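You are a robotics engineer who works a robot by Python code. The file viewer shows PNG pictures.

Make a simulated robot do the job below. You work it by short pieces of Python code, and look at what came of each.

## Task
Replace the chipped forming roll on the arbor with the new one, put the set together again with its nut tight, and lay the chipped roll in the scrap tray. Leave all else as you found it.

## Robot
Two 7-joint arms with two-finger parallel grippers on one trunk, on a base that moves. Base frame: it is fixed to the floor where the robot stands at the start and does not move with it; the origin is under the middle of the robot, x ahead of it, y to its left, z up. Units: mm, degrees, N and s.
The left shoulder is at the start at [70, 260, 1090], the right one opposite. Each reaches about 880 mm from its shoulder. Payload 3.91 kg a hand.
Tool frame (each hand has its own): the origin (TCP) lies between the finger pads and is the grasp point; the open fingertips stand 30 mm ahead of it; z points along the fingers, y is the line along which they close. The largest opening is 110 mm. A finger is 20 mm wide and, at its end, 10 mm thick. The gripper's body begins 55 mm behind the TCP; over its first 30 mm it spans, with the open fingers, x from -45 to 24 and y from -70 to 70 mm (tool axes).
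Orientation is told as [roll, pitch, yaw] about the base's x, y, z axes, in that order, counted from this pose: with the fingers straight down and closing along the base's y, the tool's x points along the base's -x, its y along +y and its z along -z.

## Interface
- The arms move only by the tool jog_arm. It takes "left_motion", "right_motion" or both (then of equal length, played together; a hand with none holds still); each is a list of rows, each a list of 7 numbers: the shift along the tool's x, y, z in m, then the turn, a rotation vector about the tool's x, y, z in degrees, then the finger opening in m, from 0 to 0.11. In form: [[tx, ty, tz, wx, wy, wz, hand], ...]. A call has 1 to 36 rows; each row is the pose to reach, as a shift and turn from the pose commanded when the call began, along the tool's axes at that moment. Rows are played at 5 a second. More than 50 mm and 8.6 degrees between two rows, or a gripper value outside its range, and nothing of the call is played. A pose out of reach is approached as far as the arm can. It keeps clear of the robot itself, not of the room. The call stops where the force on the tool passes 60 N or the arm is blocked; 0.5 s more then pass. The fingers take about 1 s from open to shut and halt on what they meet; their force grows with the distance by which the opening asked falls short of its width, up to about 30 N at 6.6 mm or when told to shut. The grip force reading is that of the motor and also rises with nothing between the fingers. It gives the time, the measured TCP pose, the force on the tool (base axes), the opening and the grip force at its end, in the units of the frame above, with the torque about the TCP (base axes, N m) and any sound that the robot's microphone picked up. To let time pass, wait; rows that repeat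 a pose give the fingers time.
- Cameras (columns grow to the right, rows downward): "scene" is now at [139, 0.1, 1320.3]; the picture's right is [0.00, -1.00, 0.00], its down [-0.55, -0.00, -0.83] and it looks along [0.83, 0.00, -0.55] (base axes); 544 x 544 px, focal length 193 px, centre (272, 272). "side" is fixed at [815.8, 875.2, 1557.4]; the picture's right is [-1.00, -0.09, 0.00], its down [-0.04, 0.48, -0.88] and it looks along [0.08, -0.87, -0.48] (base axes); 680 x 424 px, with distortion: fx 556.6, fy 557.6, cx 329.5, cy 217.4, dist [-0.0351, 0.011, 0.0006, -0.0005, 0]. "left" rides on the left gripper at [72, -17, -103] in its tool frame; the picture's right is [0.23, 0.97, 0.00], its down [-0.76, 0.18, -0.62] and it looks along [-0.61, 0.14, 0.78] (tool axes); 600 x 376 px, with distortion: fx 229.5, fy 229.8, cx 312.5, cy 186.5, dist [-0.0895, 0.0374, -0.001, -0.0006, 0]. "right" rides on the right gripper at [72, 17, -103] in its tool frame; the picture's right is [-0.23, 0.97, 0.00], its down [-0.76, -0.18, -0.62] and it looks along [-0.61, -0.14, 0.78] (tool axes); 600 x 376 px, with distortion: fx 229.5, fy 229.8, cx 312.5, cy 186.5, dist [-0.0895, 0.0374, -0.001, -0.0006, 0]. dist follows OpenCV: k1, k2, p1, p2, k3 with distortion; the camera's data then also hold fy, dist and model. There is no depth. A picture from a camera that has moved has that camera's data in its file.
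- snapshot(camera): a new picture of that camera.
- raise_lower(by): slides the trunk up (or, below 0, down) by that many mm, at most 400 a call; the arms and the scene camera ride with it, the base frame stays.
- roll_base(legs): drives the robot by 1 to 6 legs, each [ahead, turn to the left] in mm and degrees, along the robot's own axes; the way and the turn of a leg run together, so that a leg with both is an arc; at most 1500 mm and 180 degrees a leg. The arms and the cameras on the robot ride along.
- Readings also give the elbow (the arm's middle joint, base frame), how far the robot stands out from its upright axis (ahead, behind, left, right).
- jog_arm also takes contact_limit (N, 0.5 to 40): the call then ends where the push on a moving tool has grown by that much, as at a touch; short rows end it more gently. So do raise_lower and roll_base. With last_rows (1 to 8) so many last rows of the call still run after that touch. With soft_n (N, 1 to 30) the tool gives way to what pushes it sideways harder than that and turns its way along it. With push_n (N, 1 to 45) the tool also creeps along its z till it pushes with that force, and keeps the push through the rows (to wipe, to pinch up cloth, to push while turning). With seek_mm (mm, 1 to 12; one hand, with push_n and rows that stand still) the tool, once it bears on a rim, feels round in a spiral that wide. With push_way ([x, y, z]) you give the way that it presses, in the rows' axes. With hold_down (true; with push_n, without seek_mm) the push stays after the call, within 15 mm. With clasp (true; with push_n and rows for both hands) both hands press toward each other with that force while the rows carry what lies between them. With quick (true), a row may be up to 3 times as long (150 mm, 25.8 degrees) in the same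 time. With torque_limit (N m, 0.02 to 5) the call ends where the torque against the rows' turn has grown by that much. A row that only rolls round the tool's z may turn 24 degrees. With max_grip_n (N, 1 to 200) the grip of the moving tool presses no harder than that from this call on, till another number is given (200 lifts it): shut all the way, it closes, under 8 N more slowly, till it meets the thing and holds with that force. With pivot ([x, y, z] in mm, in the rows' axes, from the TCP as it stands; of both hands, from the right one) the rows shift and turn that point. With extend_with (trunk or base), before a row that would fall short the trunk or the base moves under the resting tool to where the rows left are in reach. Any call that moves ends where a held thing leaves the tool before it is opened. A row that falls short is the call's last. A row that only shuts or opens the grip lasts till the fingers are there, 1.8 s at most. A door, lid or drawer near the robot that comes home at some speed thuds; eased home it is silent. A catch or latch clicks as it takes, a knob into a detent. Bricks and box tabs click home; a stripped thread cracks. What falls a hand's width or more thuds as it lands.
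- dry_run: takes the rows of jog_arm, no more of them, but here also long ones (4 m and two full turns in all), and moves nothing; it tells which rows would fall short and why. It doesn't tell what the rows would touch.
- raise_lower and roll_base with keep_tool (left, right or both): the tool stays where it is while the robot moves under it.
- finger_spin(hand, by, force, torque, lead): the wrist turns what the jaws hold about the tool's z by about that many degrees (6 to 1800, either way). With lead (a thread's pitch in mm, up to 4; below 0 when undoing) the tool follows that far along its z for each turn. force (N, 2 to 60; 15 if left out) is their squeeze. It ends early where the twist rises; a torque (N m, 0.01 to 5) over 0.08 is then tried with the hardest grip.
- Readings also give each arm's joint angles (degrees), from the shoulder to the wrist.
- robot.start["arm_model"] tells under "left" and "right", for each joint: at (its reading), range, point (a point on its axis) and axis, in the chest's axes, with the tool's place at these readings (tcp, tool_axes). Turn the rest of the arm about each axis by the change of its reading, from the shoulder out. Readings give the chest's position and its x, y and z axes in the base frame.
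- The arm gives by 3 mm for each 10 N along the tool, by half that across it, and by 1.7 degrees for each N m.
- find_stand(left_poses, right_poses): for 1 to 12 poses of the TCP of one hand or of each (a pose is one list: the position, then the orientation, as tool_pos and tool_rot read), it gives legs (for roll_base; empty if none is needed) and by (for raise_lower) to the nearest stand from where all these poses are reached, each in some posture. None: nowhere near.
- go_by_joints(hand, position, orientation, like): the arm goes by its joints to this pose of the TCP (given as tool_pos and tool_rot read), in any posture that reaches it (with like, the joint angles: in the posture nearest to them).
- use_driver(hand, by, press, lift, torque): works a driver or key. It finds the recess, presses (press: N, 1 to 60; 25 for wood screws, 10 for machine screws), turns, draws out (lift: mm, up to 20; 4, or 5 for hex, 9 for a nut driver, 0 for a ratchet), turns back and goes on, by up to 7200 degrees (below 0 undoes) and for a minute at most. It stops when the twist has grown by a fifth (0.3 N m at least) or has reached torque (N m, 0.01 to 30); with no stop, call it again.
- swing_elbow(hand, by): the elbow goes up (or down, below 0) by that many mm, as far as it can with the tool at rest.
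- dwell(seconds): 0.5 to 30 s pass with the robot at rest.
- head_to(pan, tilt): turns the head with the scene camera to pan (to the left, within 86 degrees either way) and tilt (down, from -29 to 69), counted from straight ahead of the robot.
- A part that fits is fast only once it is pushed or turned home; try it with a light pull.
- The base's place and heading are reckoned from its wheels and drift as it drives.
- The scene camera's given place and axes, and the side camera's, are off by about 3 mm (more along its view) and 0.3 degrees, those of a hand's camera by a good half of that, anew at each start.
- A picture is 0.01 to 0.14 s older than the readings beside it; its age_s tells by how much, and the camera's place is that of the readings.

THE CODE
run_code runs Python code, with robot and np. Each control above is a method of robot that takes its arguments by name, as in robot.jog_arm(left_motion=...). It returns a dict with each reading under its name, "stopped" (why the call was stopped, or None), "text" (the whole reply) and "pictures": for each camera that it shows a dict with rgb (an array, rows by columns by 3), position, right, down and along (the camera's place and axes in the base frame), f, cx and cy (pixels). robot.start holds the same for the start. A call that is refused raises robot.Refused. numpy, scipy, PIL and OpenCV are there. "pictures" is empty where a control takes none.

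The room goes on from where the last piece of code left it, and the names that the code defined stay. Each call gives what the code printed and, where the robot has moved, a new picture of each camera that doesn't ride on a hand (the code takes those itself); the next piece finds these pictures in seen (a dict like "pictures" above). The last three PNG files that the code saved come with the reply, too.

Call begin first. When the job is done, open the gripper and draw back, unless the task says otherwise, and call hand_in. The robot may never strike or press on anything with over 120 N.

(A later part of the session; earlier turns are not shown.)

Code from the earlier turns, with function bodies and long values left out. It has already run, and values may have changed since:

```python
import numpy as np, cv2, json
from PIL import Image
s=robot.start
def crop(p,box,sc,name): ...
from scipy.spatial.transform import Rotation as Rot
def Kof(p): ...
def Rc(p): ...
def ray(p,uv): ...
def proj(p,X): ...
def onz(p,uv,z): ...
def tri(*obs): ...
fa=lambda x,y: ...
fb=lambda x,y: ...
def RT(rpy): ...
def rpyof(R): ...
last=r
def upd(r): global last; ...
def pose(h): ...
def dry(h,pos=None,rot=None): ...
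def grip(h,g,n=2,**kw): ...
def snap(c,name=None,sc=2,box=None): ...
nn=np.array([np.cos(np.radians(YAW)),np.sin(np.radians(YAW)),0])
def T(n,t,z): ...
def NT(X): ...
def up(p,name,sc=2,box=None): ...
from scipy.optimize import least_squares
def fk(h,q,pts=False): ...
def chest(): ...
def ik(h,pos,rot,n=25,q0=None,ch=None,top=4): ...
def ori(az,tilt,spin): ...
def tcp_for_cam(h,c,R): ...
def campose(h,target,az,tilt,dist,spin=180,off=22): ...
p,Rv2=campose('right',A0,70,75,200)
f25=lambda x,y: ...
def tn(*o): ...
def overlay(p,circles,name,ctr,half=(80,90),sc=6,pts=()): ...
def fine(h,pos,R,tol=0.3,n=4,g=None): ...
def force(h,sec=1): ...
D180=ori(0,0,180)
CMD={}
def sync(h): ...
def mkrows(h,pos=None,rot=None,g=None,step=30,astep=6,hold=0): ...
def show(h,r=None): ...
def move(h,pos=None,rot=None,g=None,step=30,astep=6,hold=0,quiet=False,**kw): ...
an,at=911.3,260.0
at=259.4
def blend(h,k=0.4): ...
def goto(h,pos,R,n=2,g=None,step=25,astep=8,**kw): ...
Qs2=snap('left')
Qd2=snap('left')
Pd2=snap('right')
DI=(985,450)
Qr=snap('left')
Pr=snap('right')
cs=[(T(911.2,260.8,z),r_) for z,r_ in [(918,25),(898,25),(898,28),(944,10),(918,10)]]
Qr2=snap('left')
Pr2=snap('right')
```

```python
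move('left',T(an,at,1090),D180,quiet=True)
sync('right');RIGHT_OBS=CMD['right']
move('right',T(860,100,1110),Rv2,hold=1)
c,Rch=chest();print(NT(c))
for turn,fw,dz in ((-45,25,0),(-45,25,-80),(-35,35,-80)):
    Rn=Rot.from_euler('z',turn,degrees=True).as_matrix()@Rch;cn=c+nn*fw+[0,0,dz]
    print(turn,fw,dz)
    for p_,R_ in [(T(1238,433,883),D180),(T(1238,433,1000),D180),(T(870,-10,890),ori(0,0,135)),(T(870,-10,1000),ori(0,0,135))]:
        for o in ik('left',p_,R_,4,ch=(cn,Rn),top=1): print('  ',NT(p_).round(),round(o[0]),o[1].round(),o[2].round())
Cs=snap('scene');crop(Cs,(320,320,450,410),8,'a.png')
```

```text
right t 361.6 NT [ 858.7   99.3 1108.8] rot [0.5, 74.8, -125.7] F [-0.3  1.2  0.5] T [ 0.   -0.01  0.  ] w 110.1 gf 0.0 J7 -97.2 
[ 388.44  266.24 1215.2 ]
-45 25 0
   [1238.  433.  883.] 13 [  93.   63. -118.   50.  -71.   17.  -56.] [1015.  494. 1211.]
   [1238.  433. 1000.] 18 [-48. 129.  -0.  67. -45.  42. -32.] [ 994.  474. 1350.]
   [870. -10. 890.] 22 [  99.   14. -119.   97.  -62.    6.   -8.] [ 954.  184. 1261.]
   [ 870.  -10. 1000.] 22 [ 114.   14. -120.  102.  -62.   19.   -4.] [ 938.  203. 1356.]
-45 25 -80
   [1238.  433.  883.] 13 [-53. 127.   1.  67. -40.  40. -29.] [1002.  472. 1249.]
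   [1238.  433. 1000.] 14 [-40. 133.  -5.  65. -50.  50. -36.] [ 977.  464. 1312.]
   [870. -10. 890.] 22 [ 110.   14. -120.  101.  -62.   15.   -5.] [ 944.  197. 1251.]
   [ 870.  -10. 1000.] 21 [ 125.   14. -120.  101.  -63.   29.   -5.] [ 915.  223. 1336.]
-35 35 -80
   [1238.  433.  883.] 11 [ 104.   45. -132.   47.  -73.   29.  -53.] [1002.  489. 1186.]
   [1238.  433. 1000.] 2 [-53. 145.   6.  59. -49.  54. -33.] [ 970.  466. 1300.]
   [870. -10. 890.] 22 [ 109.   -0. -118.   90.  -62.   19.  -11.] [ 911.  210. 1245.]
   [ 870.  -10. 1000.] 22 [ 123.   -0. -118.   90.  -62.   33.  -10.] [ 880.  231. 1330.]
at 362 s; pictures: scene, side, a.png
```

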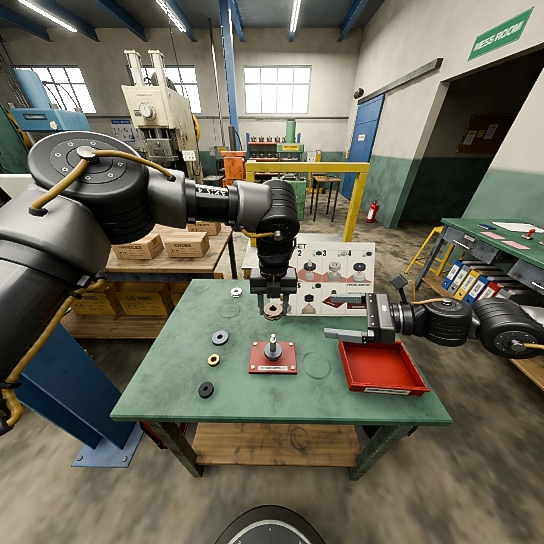

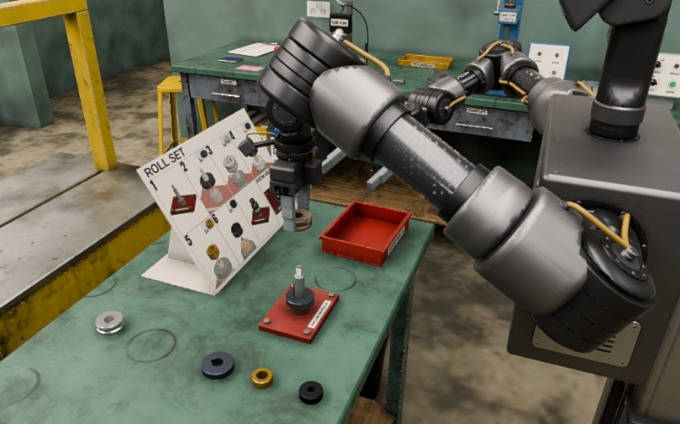

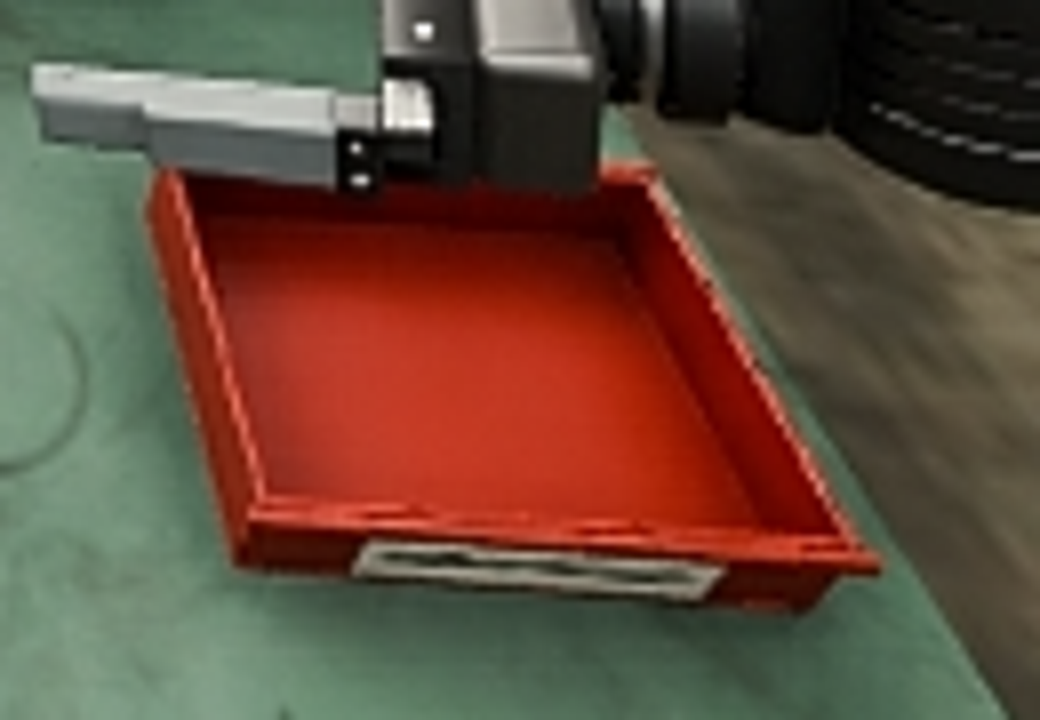

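```python
f8=lambda x,y:(320+x/8-.5,320+y/8-.5)
for n_,uv in dict(FL=f8(250,505),FR=f8(880,560),BL=f8(160,168),BR=f8(652,170)).items(): print(n_,NT(onz(Cs,uv,893)))
BASE0=last['robot x, y, heading'];print(BASE0)
upd(robot.roll_base(legs=[[25,0],[0,-45]]));show('left');show('right');print(last['robot x, y, heading'])
upd(robot.dwell(seconds=1));sync('left');sync('right')
Qt=snap('left','a.png',2.5,(0,0,600,260))
Pt=snap('right','b.png',2.5,(0,0,600,260))
```

```text
FL [803.92  49.99 893.  ]
FR [ 786.88 -155.89  893.  ]
BL [941.3  41.8 893. ]
BR [ 941.23 -164.26  893.  ]
[446.4, 151.9, -15.9]
left t 364.9 NT [ 786.4 -101.7 1089.1] rot [0.3, 0.1, 120.1] F [ 0.3  0.1 -2.1] T [0.   0.   0.03] w 50.3 gf 23.8 J7 -3.5 
right t 364.9 NT [ 636.6 -180.3 1109.1] rot [0.6, 74.9, -169.4] F [ 0.7 -0.4 -0.7] T [-0.01 -0.   -0.01] w 110.1 gf 0.1 J7 -97.3 
[470.8, 140.2, -60.1]
at 366 s; pictures: scene, side, a.png, b.png
```

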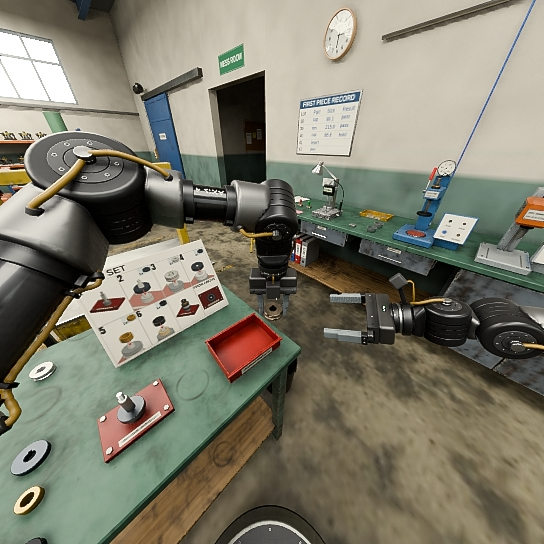

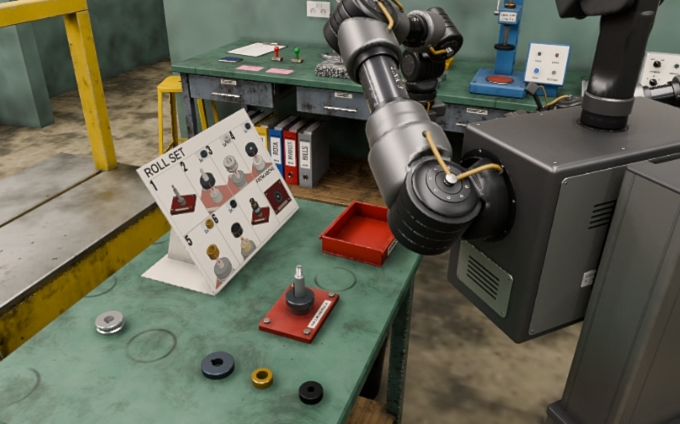

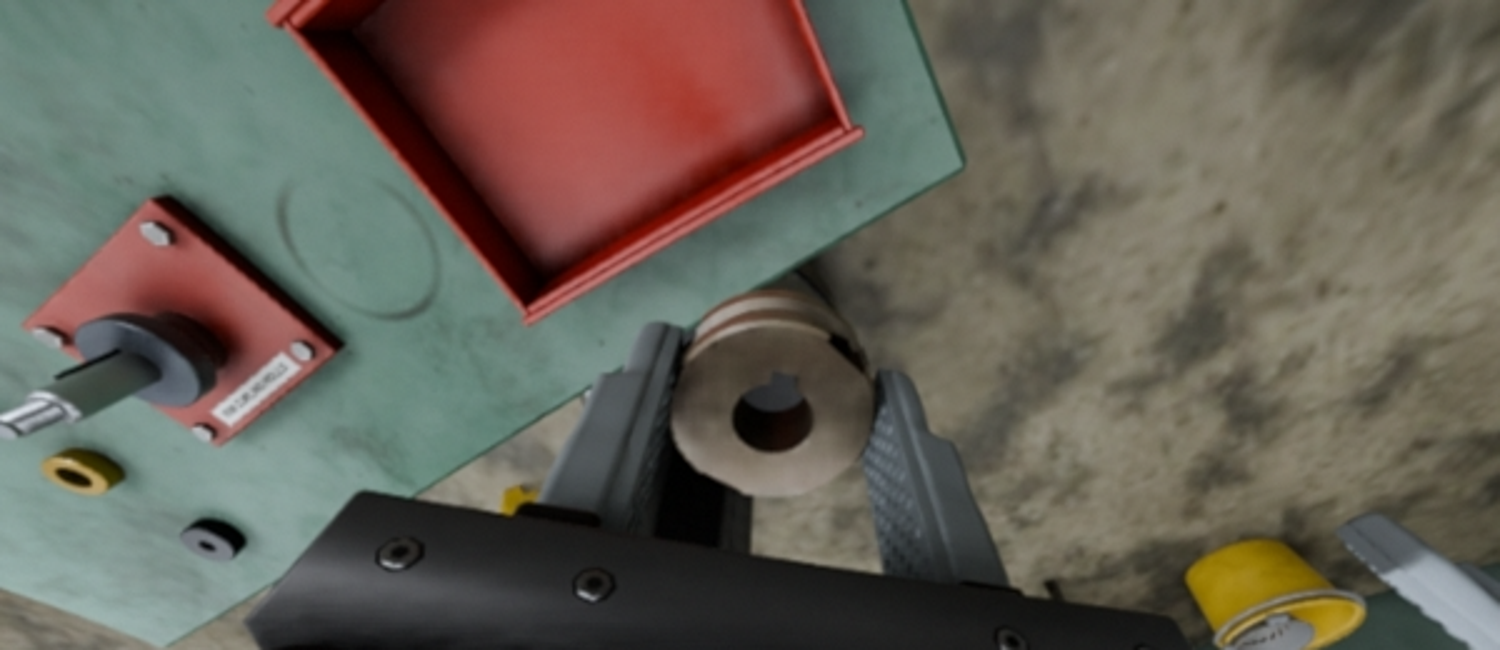

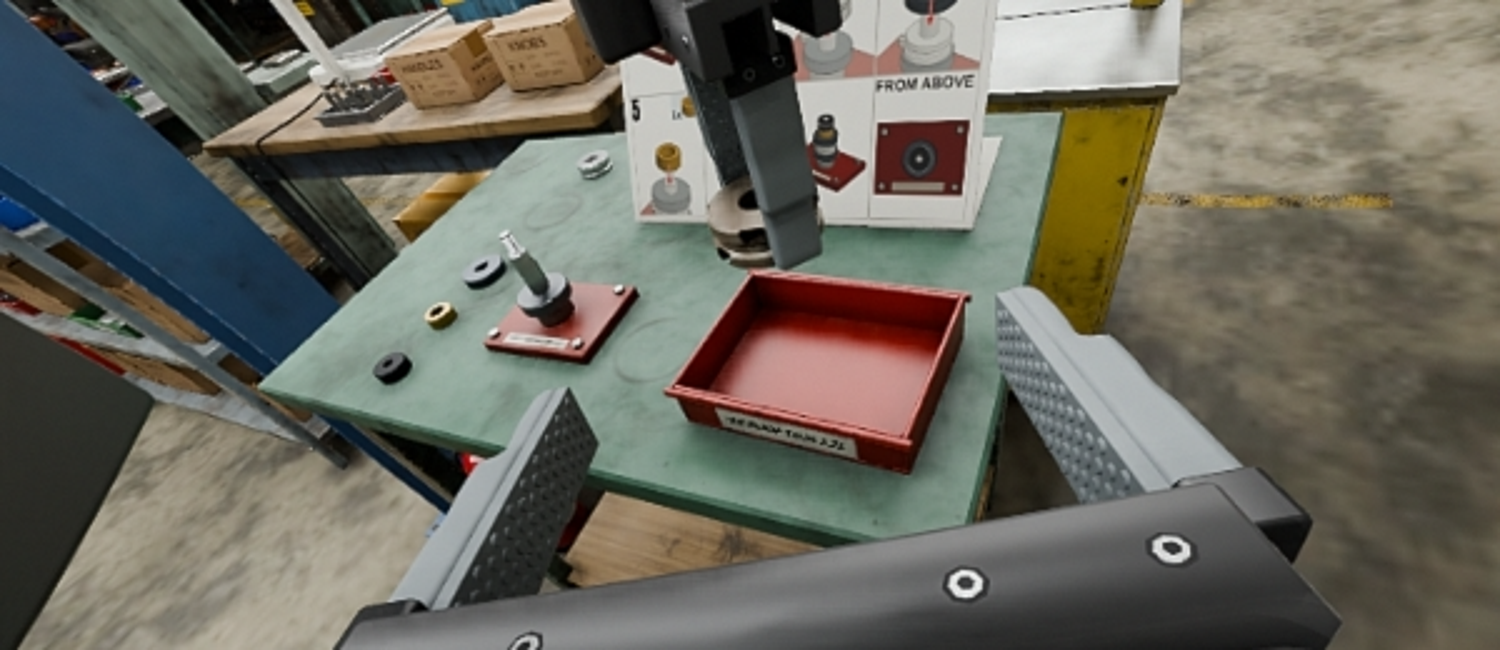

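```python
move('left',T(868,-50,1060),ori(0,0,160),hold=2)
p,Rl=campose('right',T(795,-55,872),15,78,190);print(NT(p))
p=T(690,-80,930)
dry('right',p,Rl)
crop(Pt,(270,150,370,200),12,'a.png')
```

```text
left t 368.2 NT [ 866.9  -50.9 1059.6] rot [0.2, 0.2, 143.8] F [-0.4  0.8 -2.8] T [-0.02  0.    0.01] w 50.3 gf 23.3 J7 14.4 
[721.31 -57.15 886.41]
every row is in reach
at 368 s; pictures: scene, side, a.png
```

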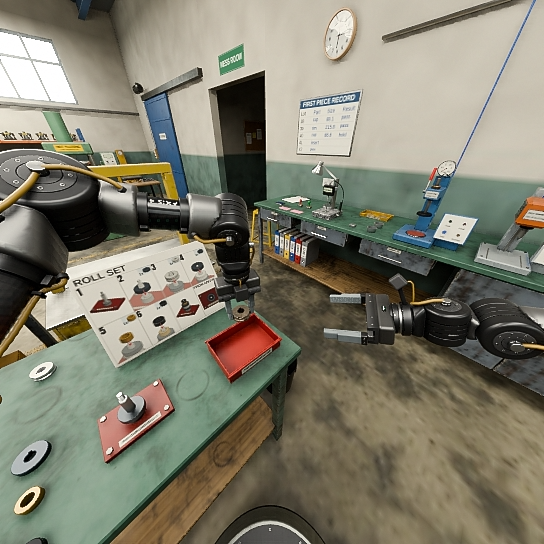

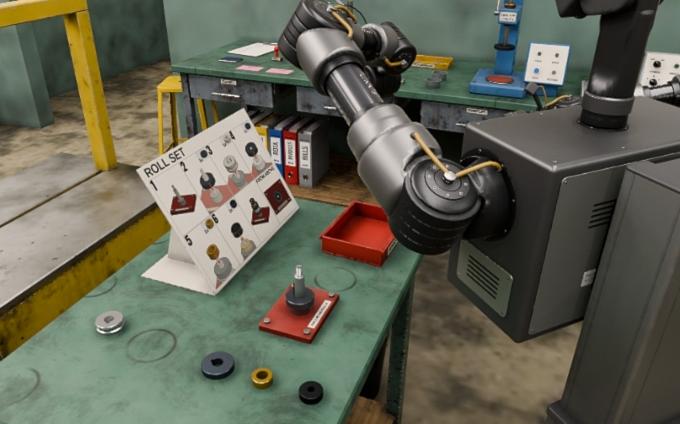

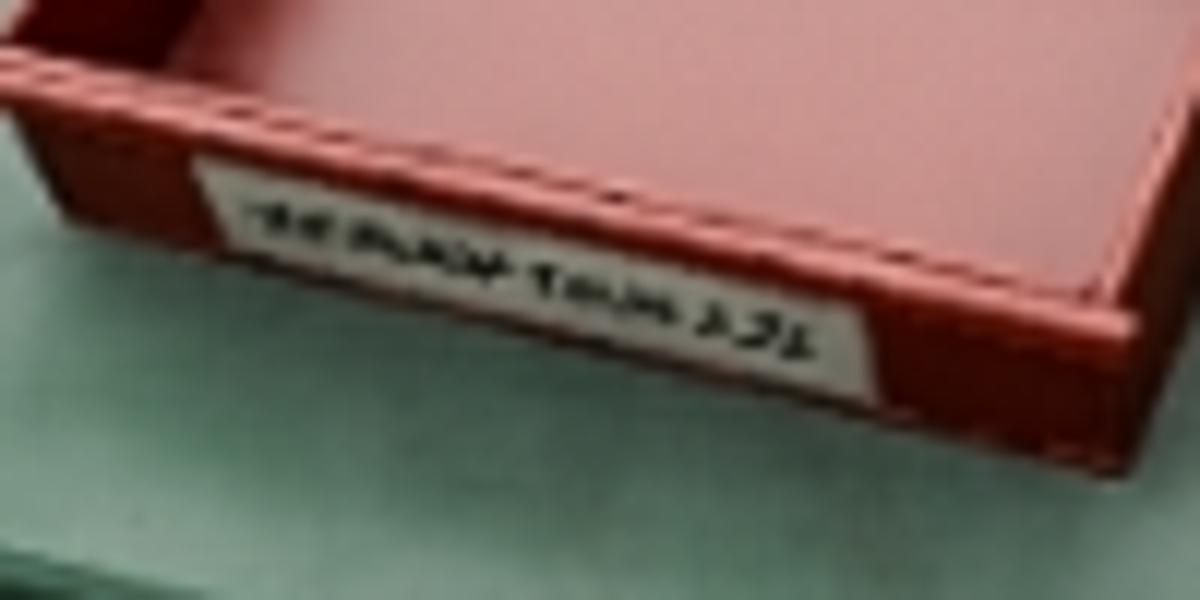

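```python
RIGHT_PARK=CMD['right']
move('right',T(680,-90,940),Rl,hold=2)
Pt=snap('right','a.png',2.5,(0,0,600,260))
```

```text
right t 370.3 NT [679.2 -90.2 940.2] rot [-0.1, 78.2, 178.7] F [-0.4  0.2  0.2] T [ 0.   -0.01 -0.01] w 110.1 gf 0.0 J7 -129.8
at 370 s; pictures: scene, side, a.png
```

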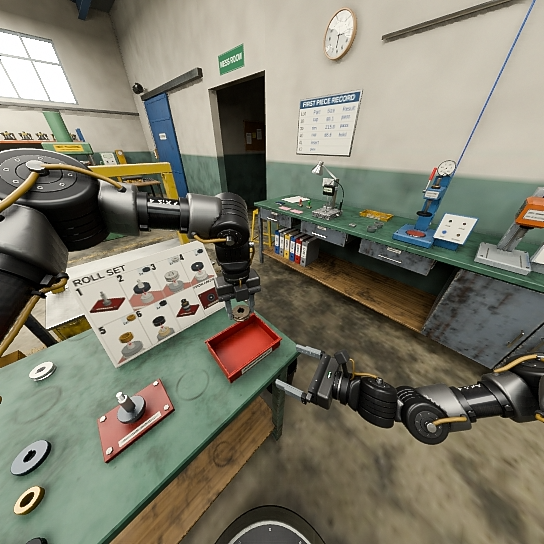

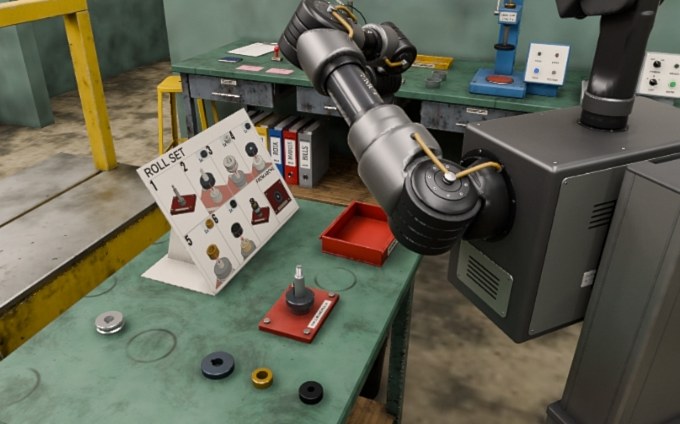

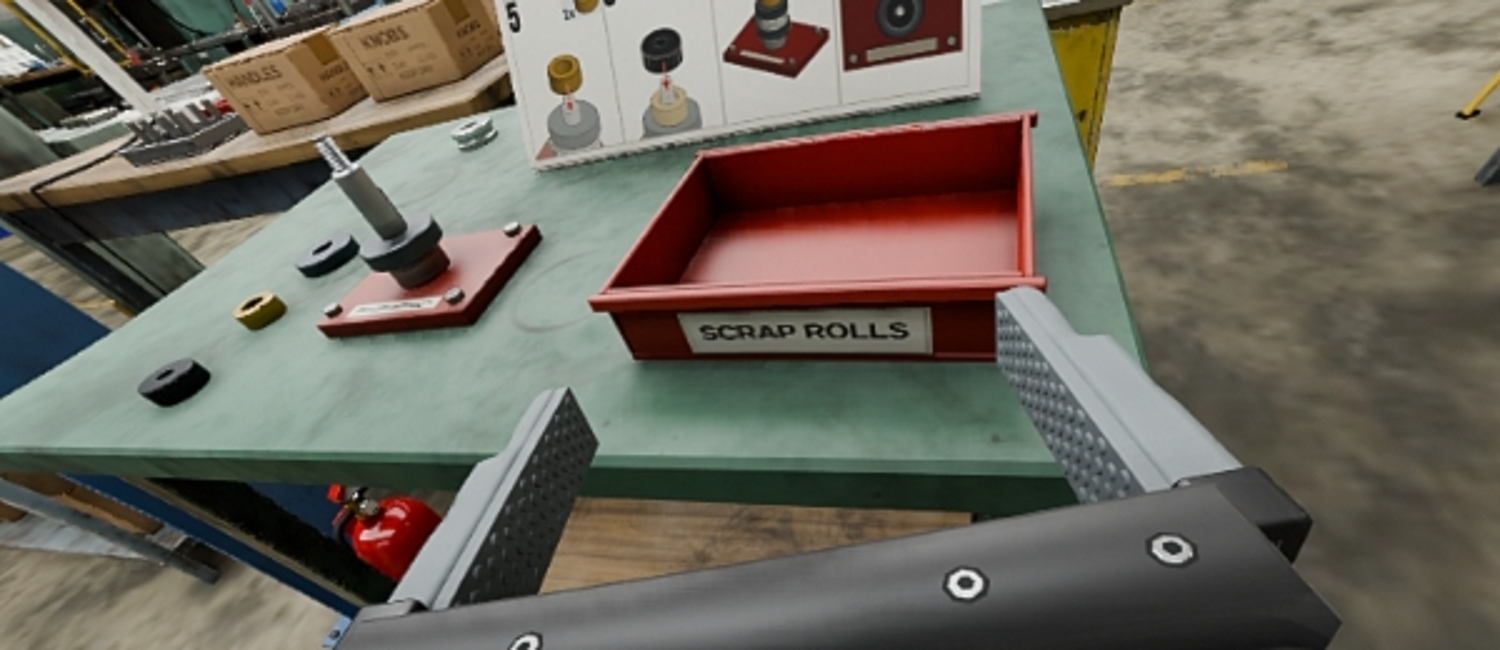

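```python
move('right',*RIGHT_PARK,quiet=True)
Rt_=ori(0,0,175)
move('left',T(868,-52,960),Rt_,step=20,quiet=True)
move('left',T(868,-52,903),Rt_,step=10,hold=3,contact_limit=5)
if not last['stopped']: move('left',T(868,-52,876),Rt_,step=1,contact_limit=4)
force('left')
Pt=snap('right');overlay(Pt,[],'a.png',T(868,-52,880),(70,50),7);
```

```text
left t 377.0 NT [865.6 -51.6 903.1] rot [-0.1, -0.1, 158.8] F [-0.6 -0.3 -2.6] T [ 0.02 -0.    0.  ] w 50.3 gf 23.6 J7 28.2 
left t 381.0 NT [866.7 -52.1 888.1] rot [-0.1, 0.0, 158.8] F [ 0.2 -0.7 -2.6] T [-0.01 -0.01  0.01] w 50.3 gf 23.5 J7 28.5 STOP
   > stopped in row 18 (left hand): the force on the tool changed by as much as was asked; the commanded pose now lies on the row's line, as far along as the tool got
  at [866.64 -52.08 888.1 ] [-0.1, 0.0, 158.8] F(n,t,z) [-0.38 -1.57 -1.9 ] T [0.02 0.02 0.02] w 50.3 gf 23.8
at 382 s; pictures: scene, side, a.png
```

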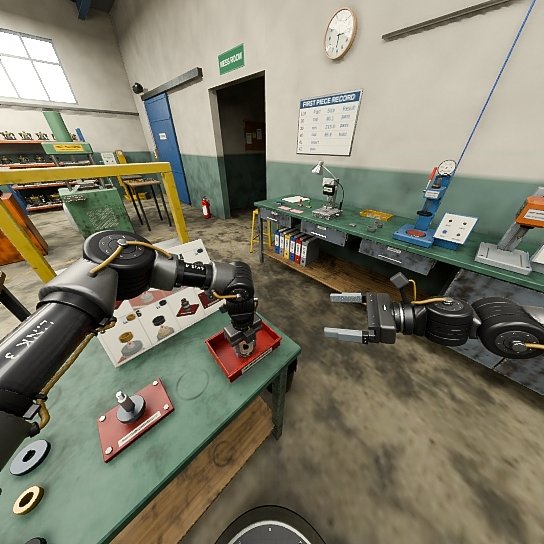

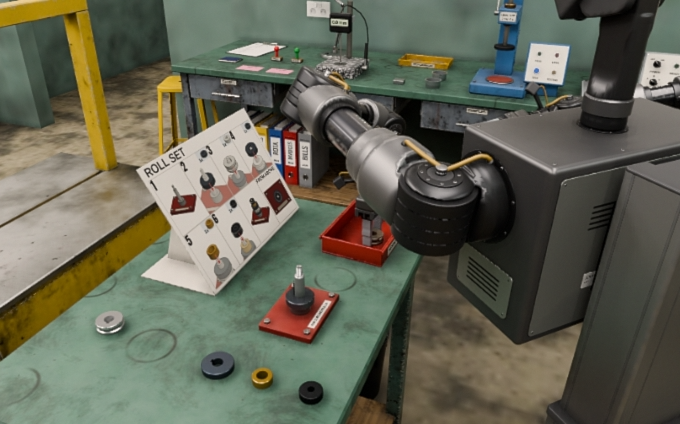

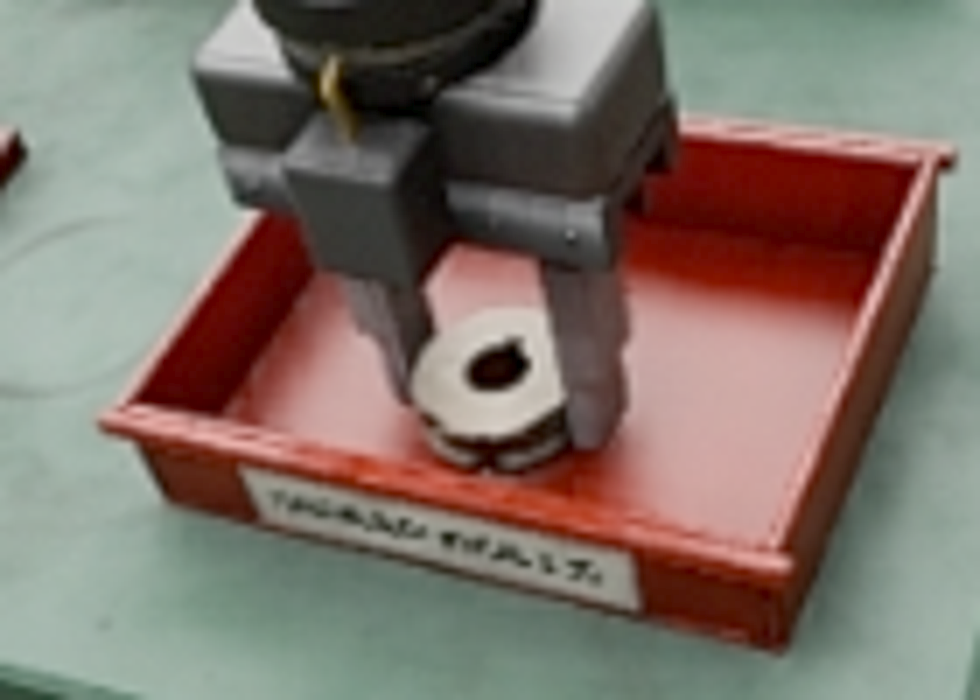

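```python
grip('left',72,n=4)
move('left',T(868,-52,950),Rt_,step=15,quiet=True)
move('left',T(868,-52,1060),Rt_,quiet=True)
Qtray=snap('left')
move('left',T(960,200,1060),D180,quiet=True)
move('left',T(1080,440,1040),D180,hold=1)
print(NT(last['left_elbow']),last['left_joint angles'])
dry('left',T(1225,440,960),D180)
Qa=snap('left','a.png',2.5,(0,0,600,260))
```

```text
left t 383.4 NT [866.6 -52.3 887.9] rot [-0.2, -0.1, 158.8] F [1.1 0.3 0.3] T [ 0.01  0.01 -0.03] w 72.2 gf 0.1 J7 28.4 
left t 391.2 NT [1046.2  373.6 1043.6] rot [0.0, -0.2, 163.9] F [0.6 0.2 0. ] T [0.05 0.   0.02] w 72.2 gf 0.1 J7 -8.7 
   > left hand out of reach, approached as far as the arm can: row 7 (row 7: joint 3, 5 at its end (1 is at the shoulder); short by 16.0 mm and 0.0 degrees)
[ 952.78  593.38 1321.8 ] [149.5, 70.4, -146.0, 116.2, -84.1, 16.0, -8.7]
every row is in reach
at 391 s; pictures: scene, side, a.png
```

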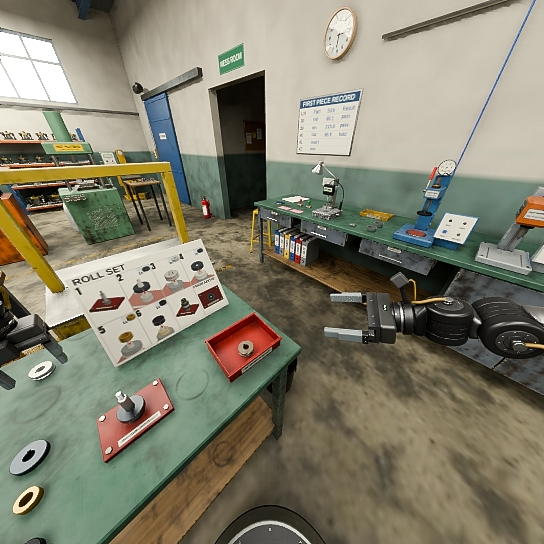

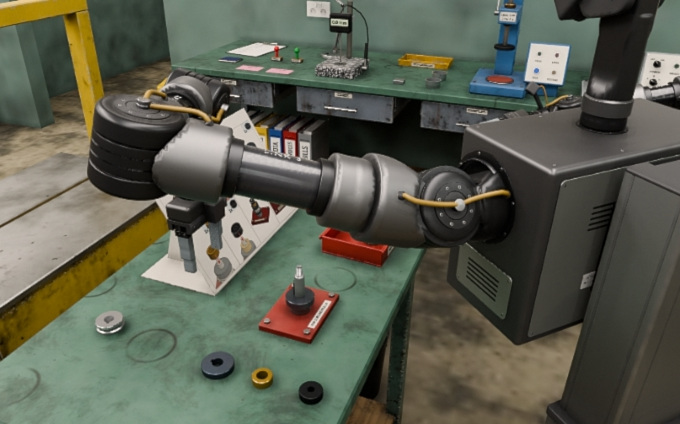

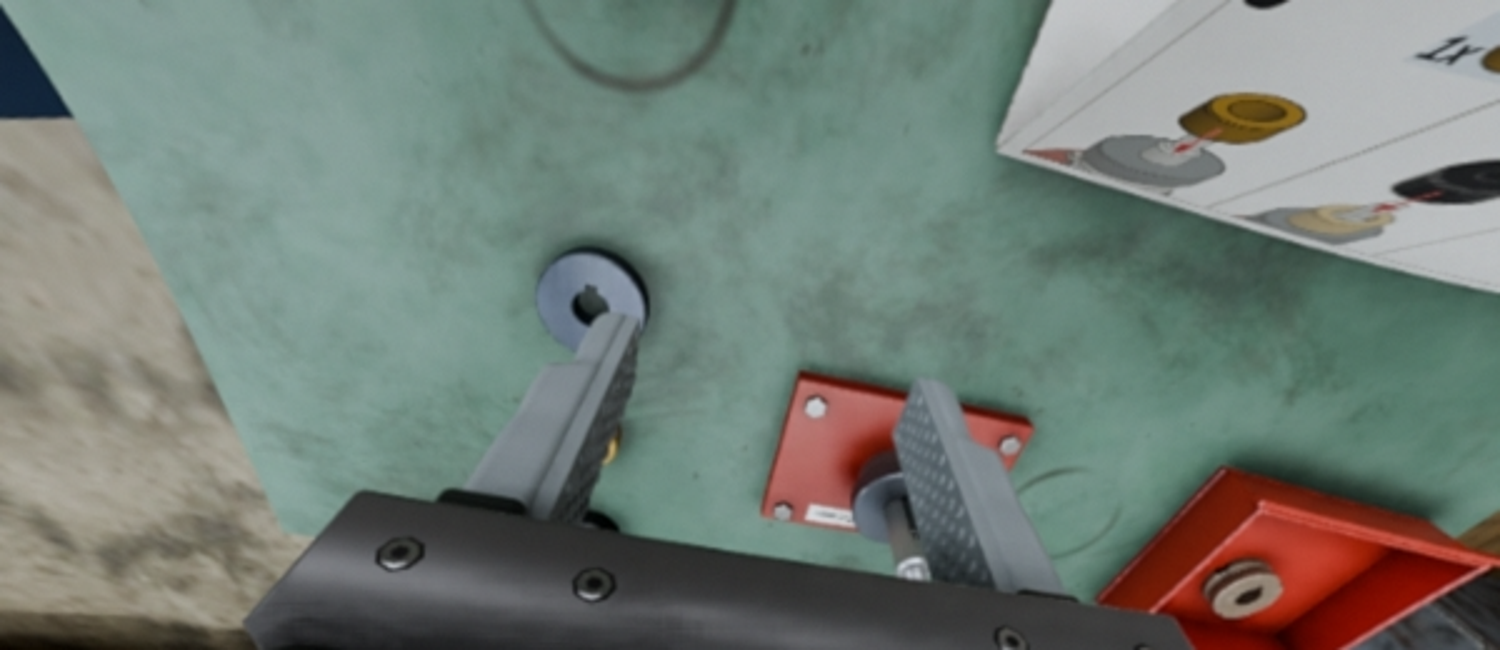

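```python
move('left',T(1225,440,960),D180,step=20,hold=5)
print(NT(last['left_elbow']),last['left_joint angles'])
Qb=snap('left','a.png',2.5,(0,0,600,260))
overlay(Qb,[],'b.png',T(1238,433,870),(50,50),9);
```

```text
left t 395.1 NT [1224.3  439.6  962.7] rot [0.0, 0.4, 163.9] F [ 0.1 -0.7  0.1] T [ 0.01 -0.02  0.04] w 72.2 gf 0.0 J7 -49.6 
[ 998.01  519.78 1278.3 ] [116.4, 63.4, -139.0, 61.6, -72.7, 21.6, -49.6]
at 395 s; pictures: scene, side, a.png, b.png
```

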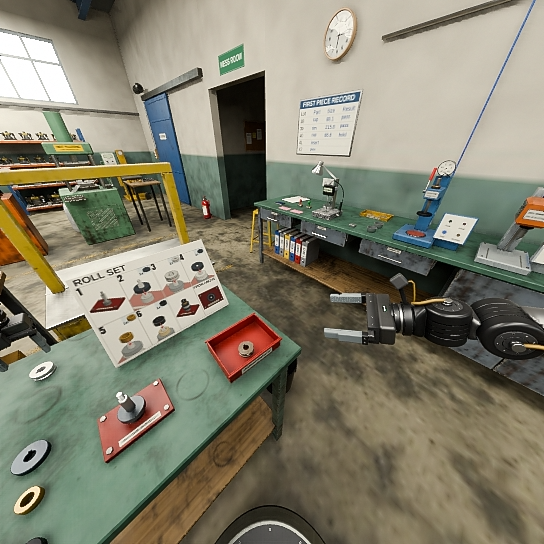

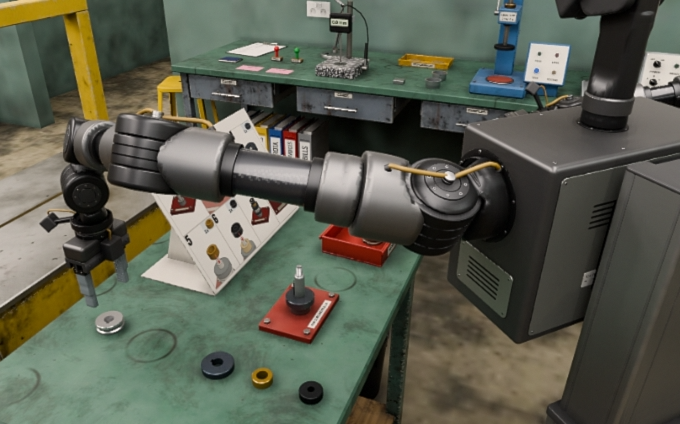

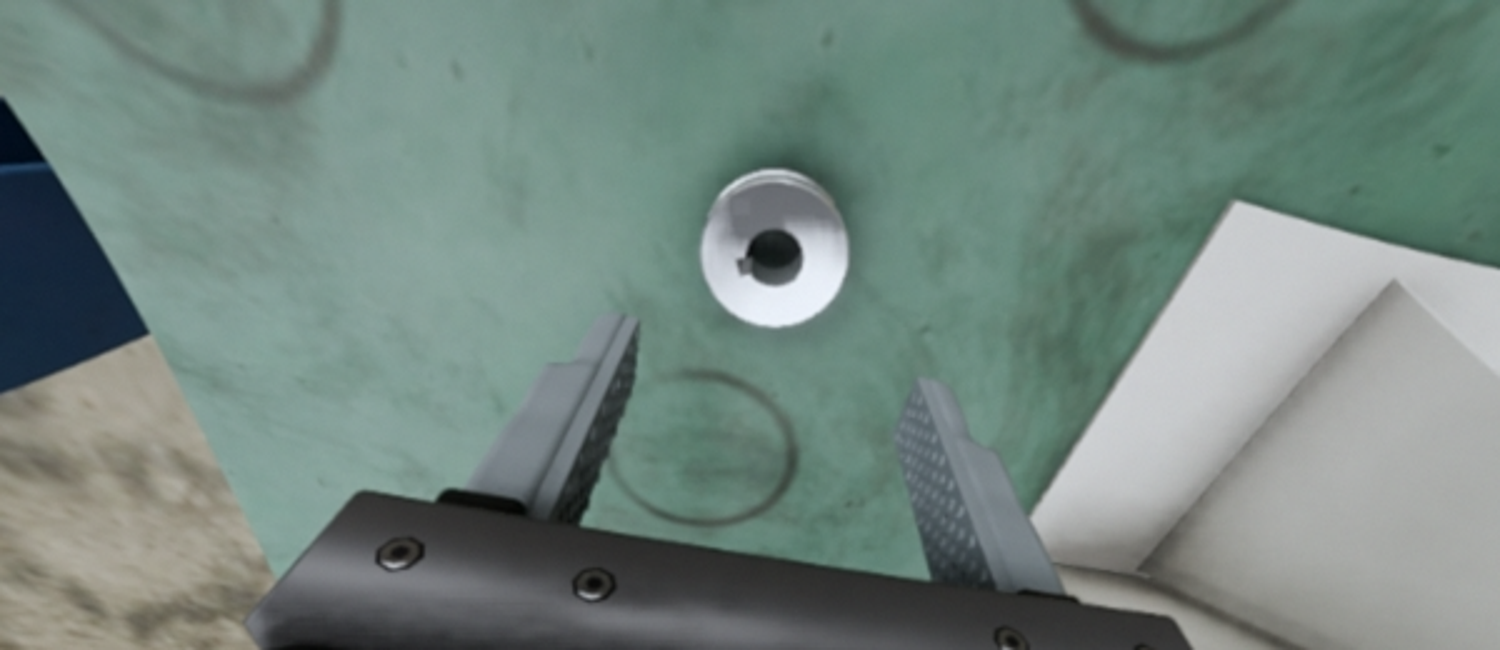

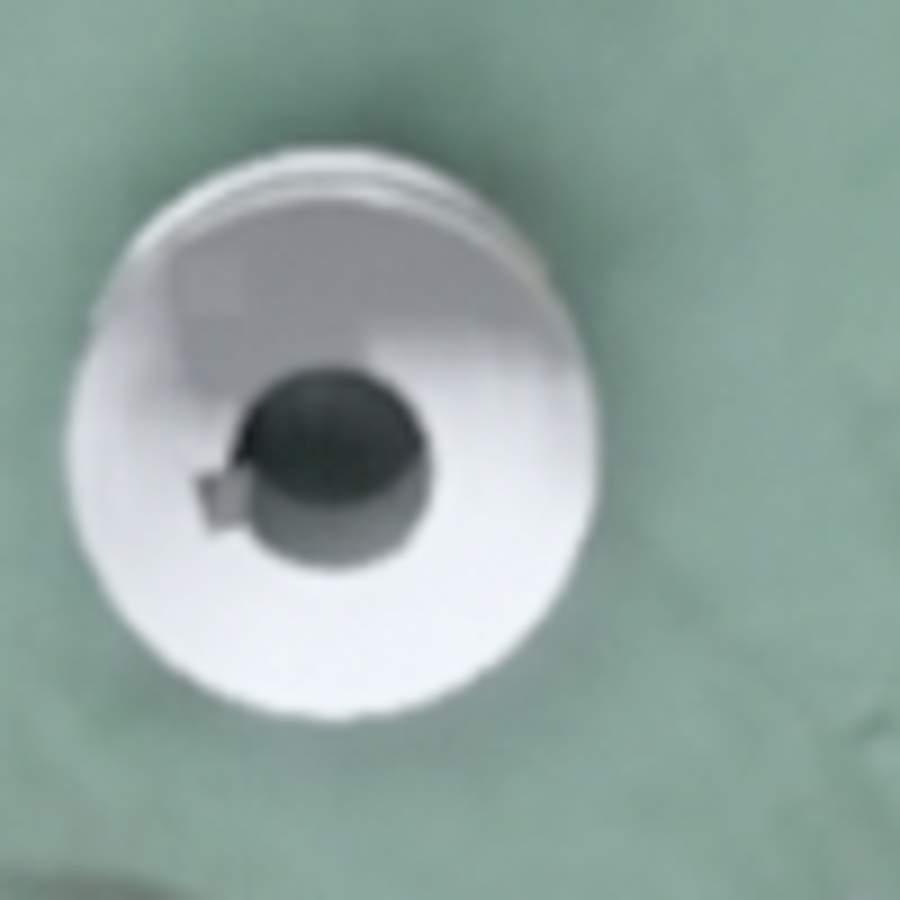

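```python
r_=robot.snapshot(camera='left');p_=r_['pictures']['left'];print(r_.keys())
pm,Rm=pose('left')
print(Rm.T@(p_['position']-pm));RCT=Rm.T@Rc(p_);print(RCT.T.round(4).tolist())
p0_=s['pictures']['left'];Rm0=RT(s['left_tool_rot']);print(Rm0.T@(p0_['position']-s['left_tool_pos']),(Rm0.T@Rc(p0_)).T.round(4).tolist())
RCT=(RCT+Rm0.T@Rc(p0_))/2
TC=dict(position=np.array([72,-17,-103.]),right=RCT[:,0],down=RCT[:,1],along=RCT[:,2],f=p_['f'],fy=p_['fy'],cx=p_['cx'],cy=p_['cy'],dist=p_['dist'])
def rect(p,d,half=32,res=0.1,ctr=(0,0),gamma=0.8,grid=True):
    # picture up = tool +x, picture right = tool +y
    g=np.arange(-half,half,res)+res/2
    Y,X=np.meshgrid(g+ctr[1],-g+ctr[0])
    uv=proj(TC,np.c_[X.ravel(),Y.ravel(),np.full(X.size,d)]).reshape(len(g),len(g),2).astype(np.float32)
    im=cv2.remap(np.asarray(p['rgb']).astype(np.uint8),uv[...,0],uv[...,1],cv2.INTER_CUBIC)
    im=(255*(im/255.)**gamma).astype(np.uint8)
    if grid:
        c=int(half/res);cv2.drawMarker(im,(c,c),(255,0,0),0,20,1)
        for r_ in (10.25,25): 
            for a in np.linspace(0,2*np.pi,49): cv2.circle(im,(int(c+r_/res*np.cos(a)),int(c+r_/res*np.sin(a))),1,(0,255,0),-1)
    return im
Image.fromarray(np.hstack([rect(Qr2,13),rect(Qb,961-870.5)])).save('a.png')
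Image.fromarray(np.hstack([rect(Qd2,18),rect(Qs2,17)])).save('b.png')
```

```text
dict_keys(['stopped', 'text', 'taken', 'pictures'])
[  73.61  -16.87 -104.69]
[[0.227, 0.9739, 0.0017], [-0.7615, 0.1786, -0.623], [-0.6071, 0.1401, 0.7822]]
[  71.8   -16.12 -104.73] [[0.2284, 0.9736, 0.0006], [-0.7616, 0.1791, -0.6228], [-0.6065, 0.1418, 0.7824]]
at 395 s; pictures: a.png, b.png
```

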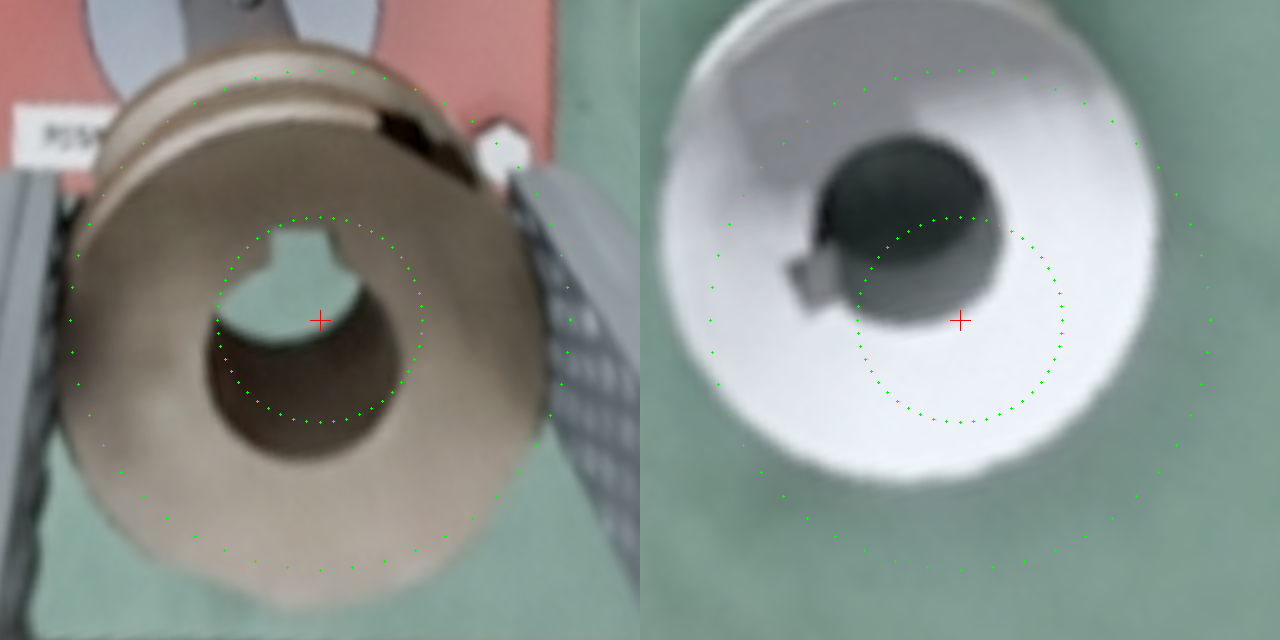

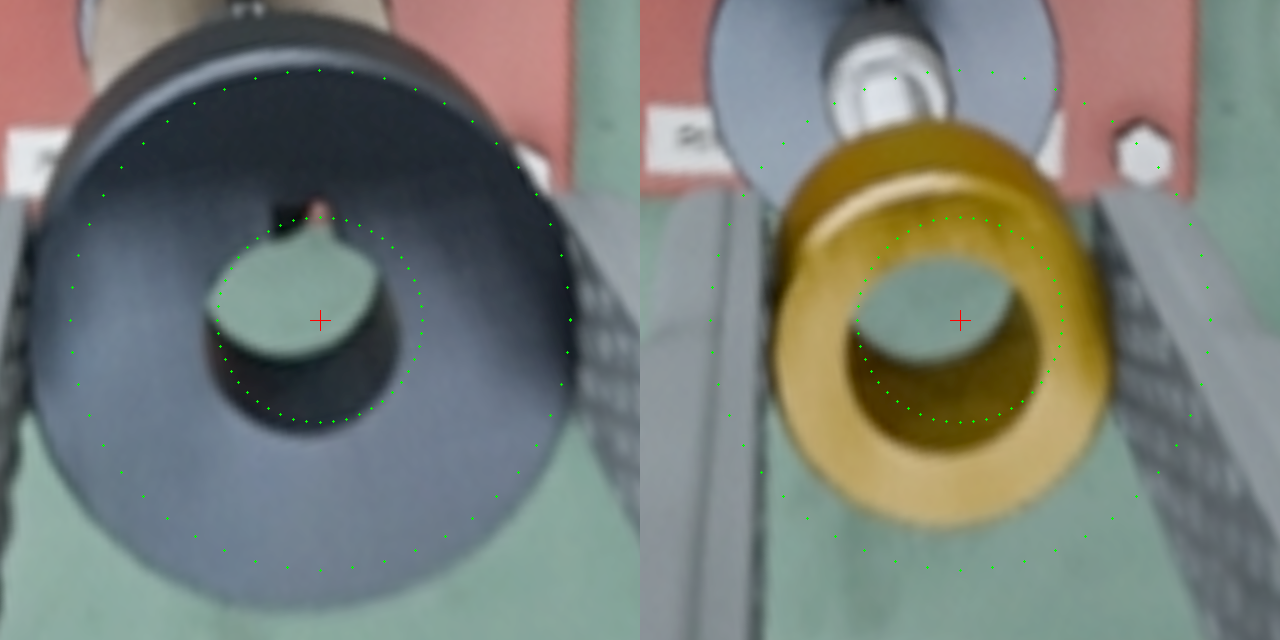

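```python
from scipy.ndimage import map_coordinates, gaussian_filter
def fitcirc(p,d,c0,r0,win=2.0,arc=(0,360),sign=0,it=3):
    img=np.asarray(p['rgb']).astype(float);c=np.array(c0,float);r_=r0
    for k in range(it):
        A=np.radians(np.arange(arc[0],arc[1],3.));rr=np.arange(-win,win+.01,.05)+r_;pts=[];ws=[]
        for a in A:  # angle anticlockwise in the picture from +x (up)
            X=c[0]+rr*np.cos(a);Y=c[1]-rr*np.sin(a)
            uv=proj(TC,np.c_[X,Y,np.full(len(rr),d)])
            v=np.stack([map_coordinates(img[...,j],[uv[:,1],uv[:,0]],order=1) for j in range(3)],1)
            g=gaussian_filter(v,(5,0),order=(1,0))
            m=np.linalg.norm(g,axis=1) if sign==0 else np.maximum(0,sign*g.sum(1))
            i=np.argmax(m[5:-5])+5;pts.append((X[i],Y[i]));ws.append(m[i])
        pts=np.array(pts);ws=np.array(ws);pts=pts[ws>0.3*np.median(ws)]
        z=least_squares(lambda q:np.hypot(pts[:,0]-q[0],pts[:,1]-q[1])-q[2],[c[0],c[1],r_],loss='cauchy',f_scale=.15)
        c=z.x[:2];r_=z.x[2];win=max(1.0,win*.7)
    return np.r_[c,r_].round(2),round(float(np.median(np.abs(z.fun))),2)
print('old held bore',fitcirc(Qr2,13,(-4.2,-1.6),9.7,arc=(25,335)))
print('old on arbor rim',fitcirc(Qr,1005-917,(-3,-1.6),24.5,arc=(60,300)))
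print('new bore',fitcirc(Qb,90.5,(9,-5.1),9.7,arc=(145,455)),'rim',fitcirc(Qb,90.5,(9,-5.1),24.7,arc=(60,300)))
pm,Rm=CMD['left'];print(NT(pm))
ROLL=pm+Rm@np.array([9+3,-5.1+1.8,0]);print(NT(ROLL))
Rr=ori(0,0,299)
ROLL=NT(ROLL)[:2]
move('left',T(*ROLL,950),Rr,astep=8,hold=6)
Qc=snap('left')
Image.fromarray(np.hstack([rect(Qr,88),rect(Qc,80.5)])).save('a.png')
```

```text
old held bore (array([-4.23, -1.78,  9.89]), 0.1)
old on arbor rim (array([-4.07, -1.93, 25.03]), 0.3)
new bore (array([ 8.82, -5.18,  9.62]), 0.1) rim (array([ 8.61, -5.12, 24.67]), 0.1)
[1225.  440.  960.]
[1237.   443.3  960. ]
left t 399.4 NT [1237.5  442.6  951.7] rot [0.2, -0.2, -77.1] F [-1.1 -0.6 -0.3] T [-0.01  0.02  0.  ] w 72.2 gf 0.0 J7 58.8
at 399 s; pictures: scene, side, a.png
```

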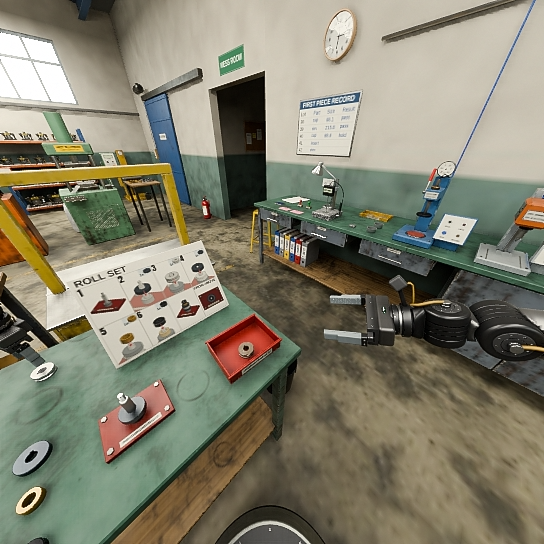

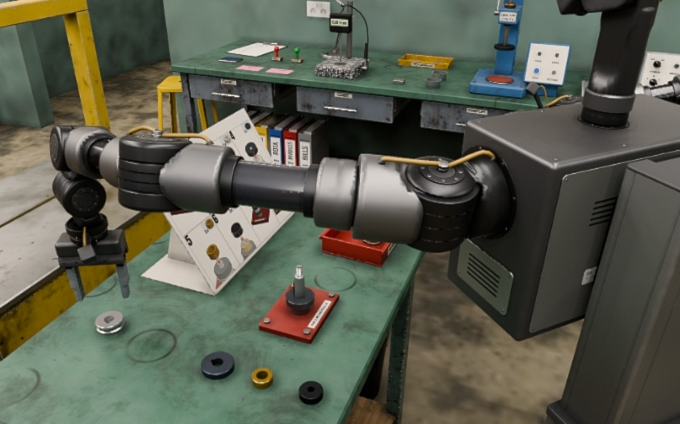

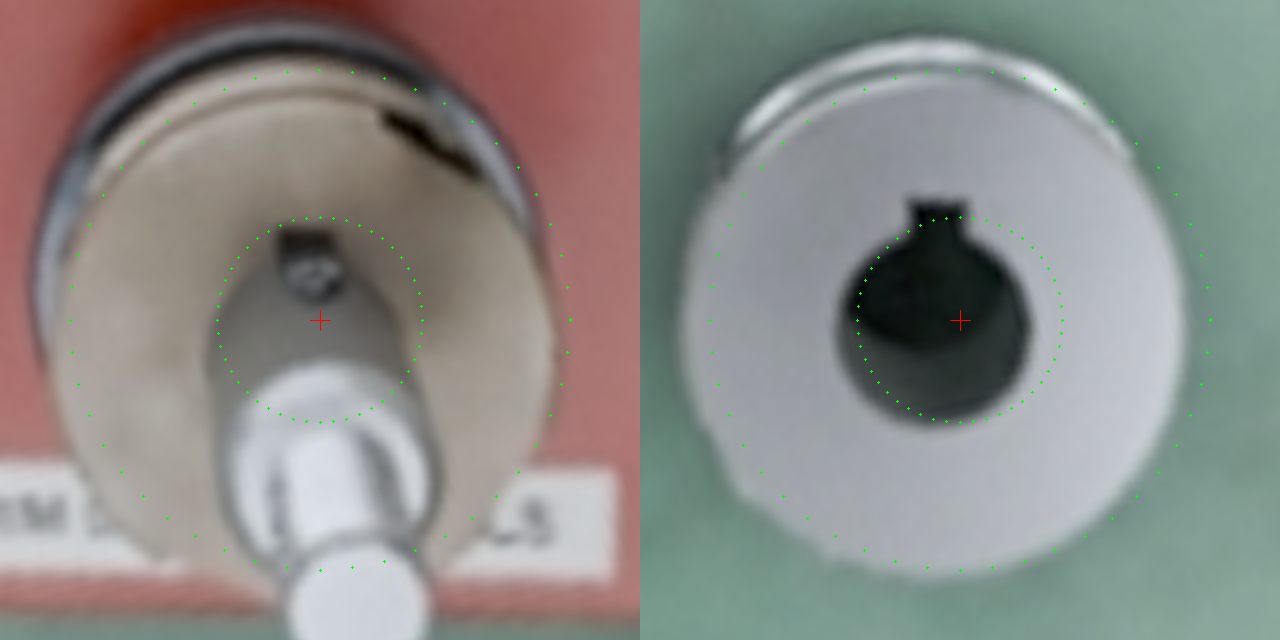

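```python
ROLL=(1235.5,443.7);Rr=ori(0,0,298)
move('left',T(*ROLL,915),Rr,step=10,hold=3,quiet=True)
move('left',T(*ROLL,884),Rr,step=4,hold=6,contact_limit=4)
Qe=snap('left')
print(fitcirc(Qe,14,(-3.5,-1.7),9.8,arc=(25,335)),fitcirc(Qe,14,(-3.5,-1.7),24.5,arc=(100,260)))
print(fitcirc(Qr2,13,(-4.2,-1.7),24.5,arc=(100,260)))
Image.fromarray(np.hstack([rect(Qr2,13),rect(Qe,14)])).save('a.png')
```

```text
left t 403.9 NT [1234.3  442.   889. ] rot [0.0, 0.2, -77.9] F [-0.1 -0.9 -0.4] T [0.01 0.02 0.05] w 72.2 gf 0.0 J7 61.5 
(array([ 0.16, -0.72,  9.59]), 0.05) (array([-0.32, -1.17, 24.09]), 0.08)
(array([-4.56, -2.45, 24.51]), 0.18)
at 404 s; pictures: scene, side, a.png
```

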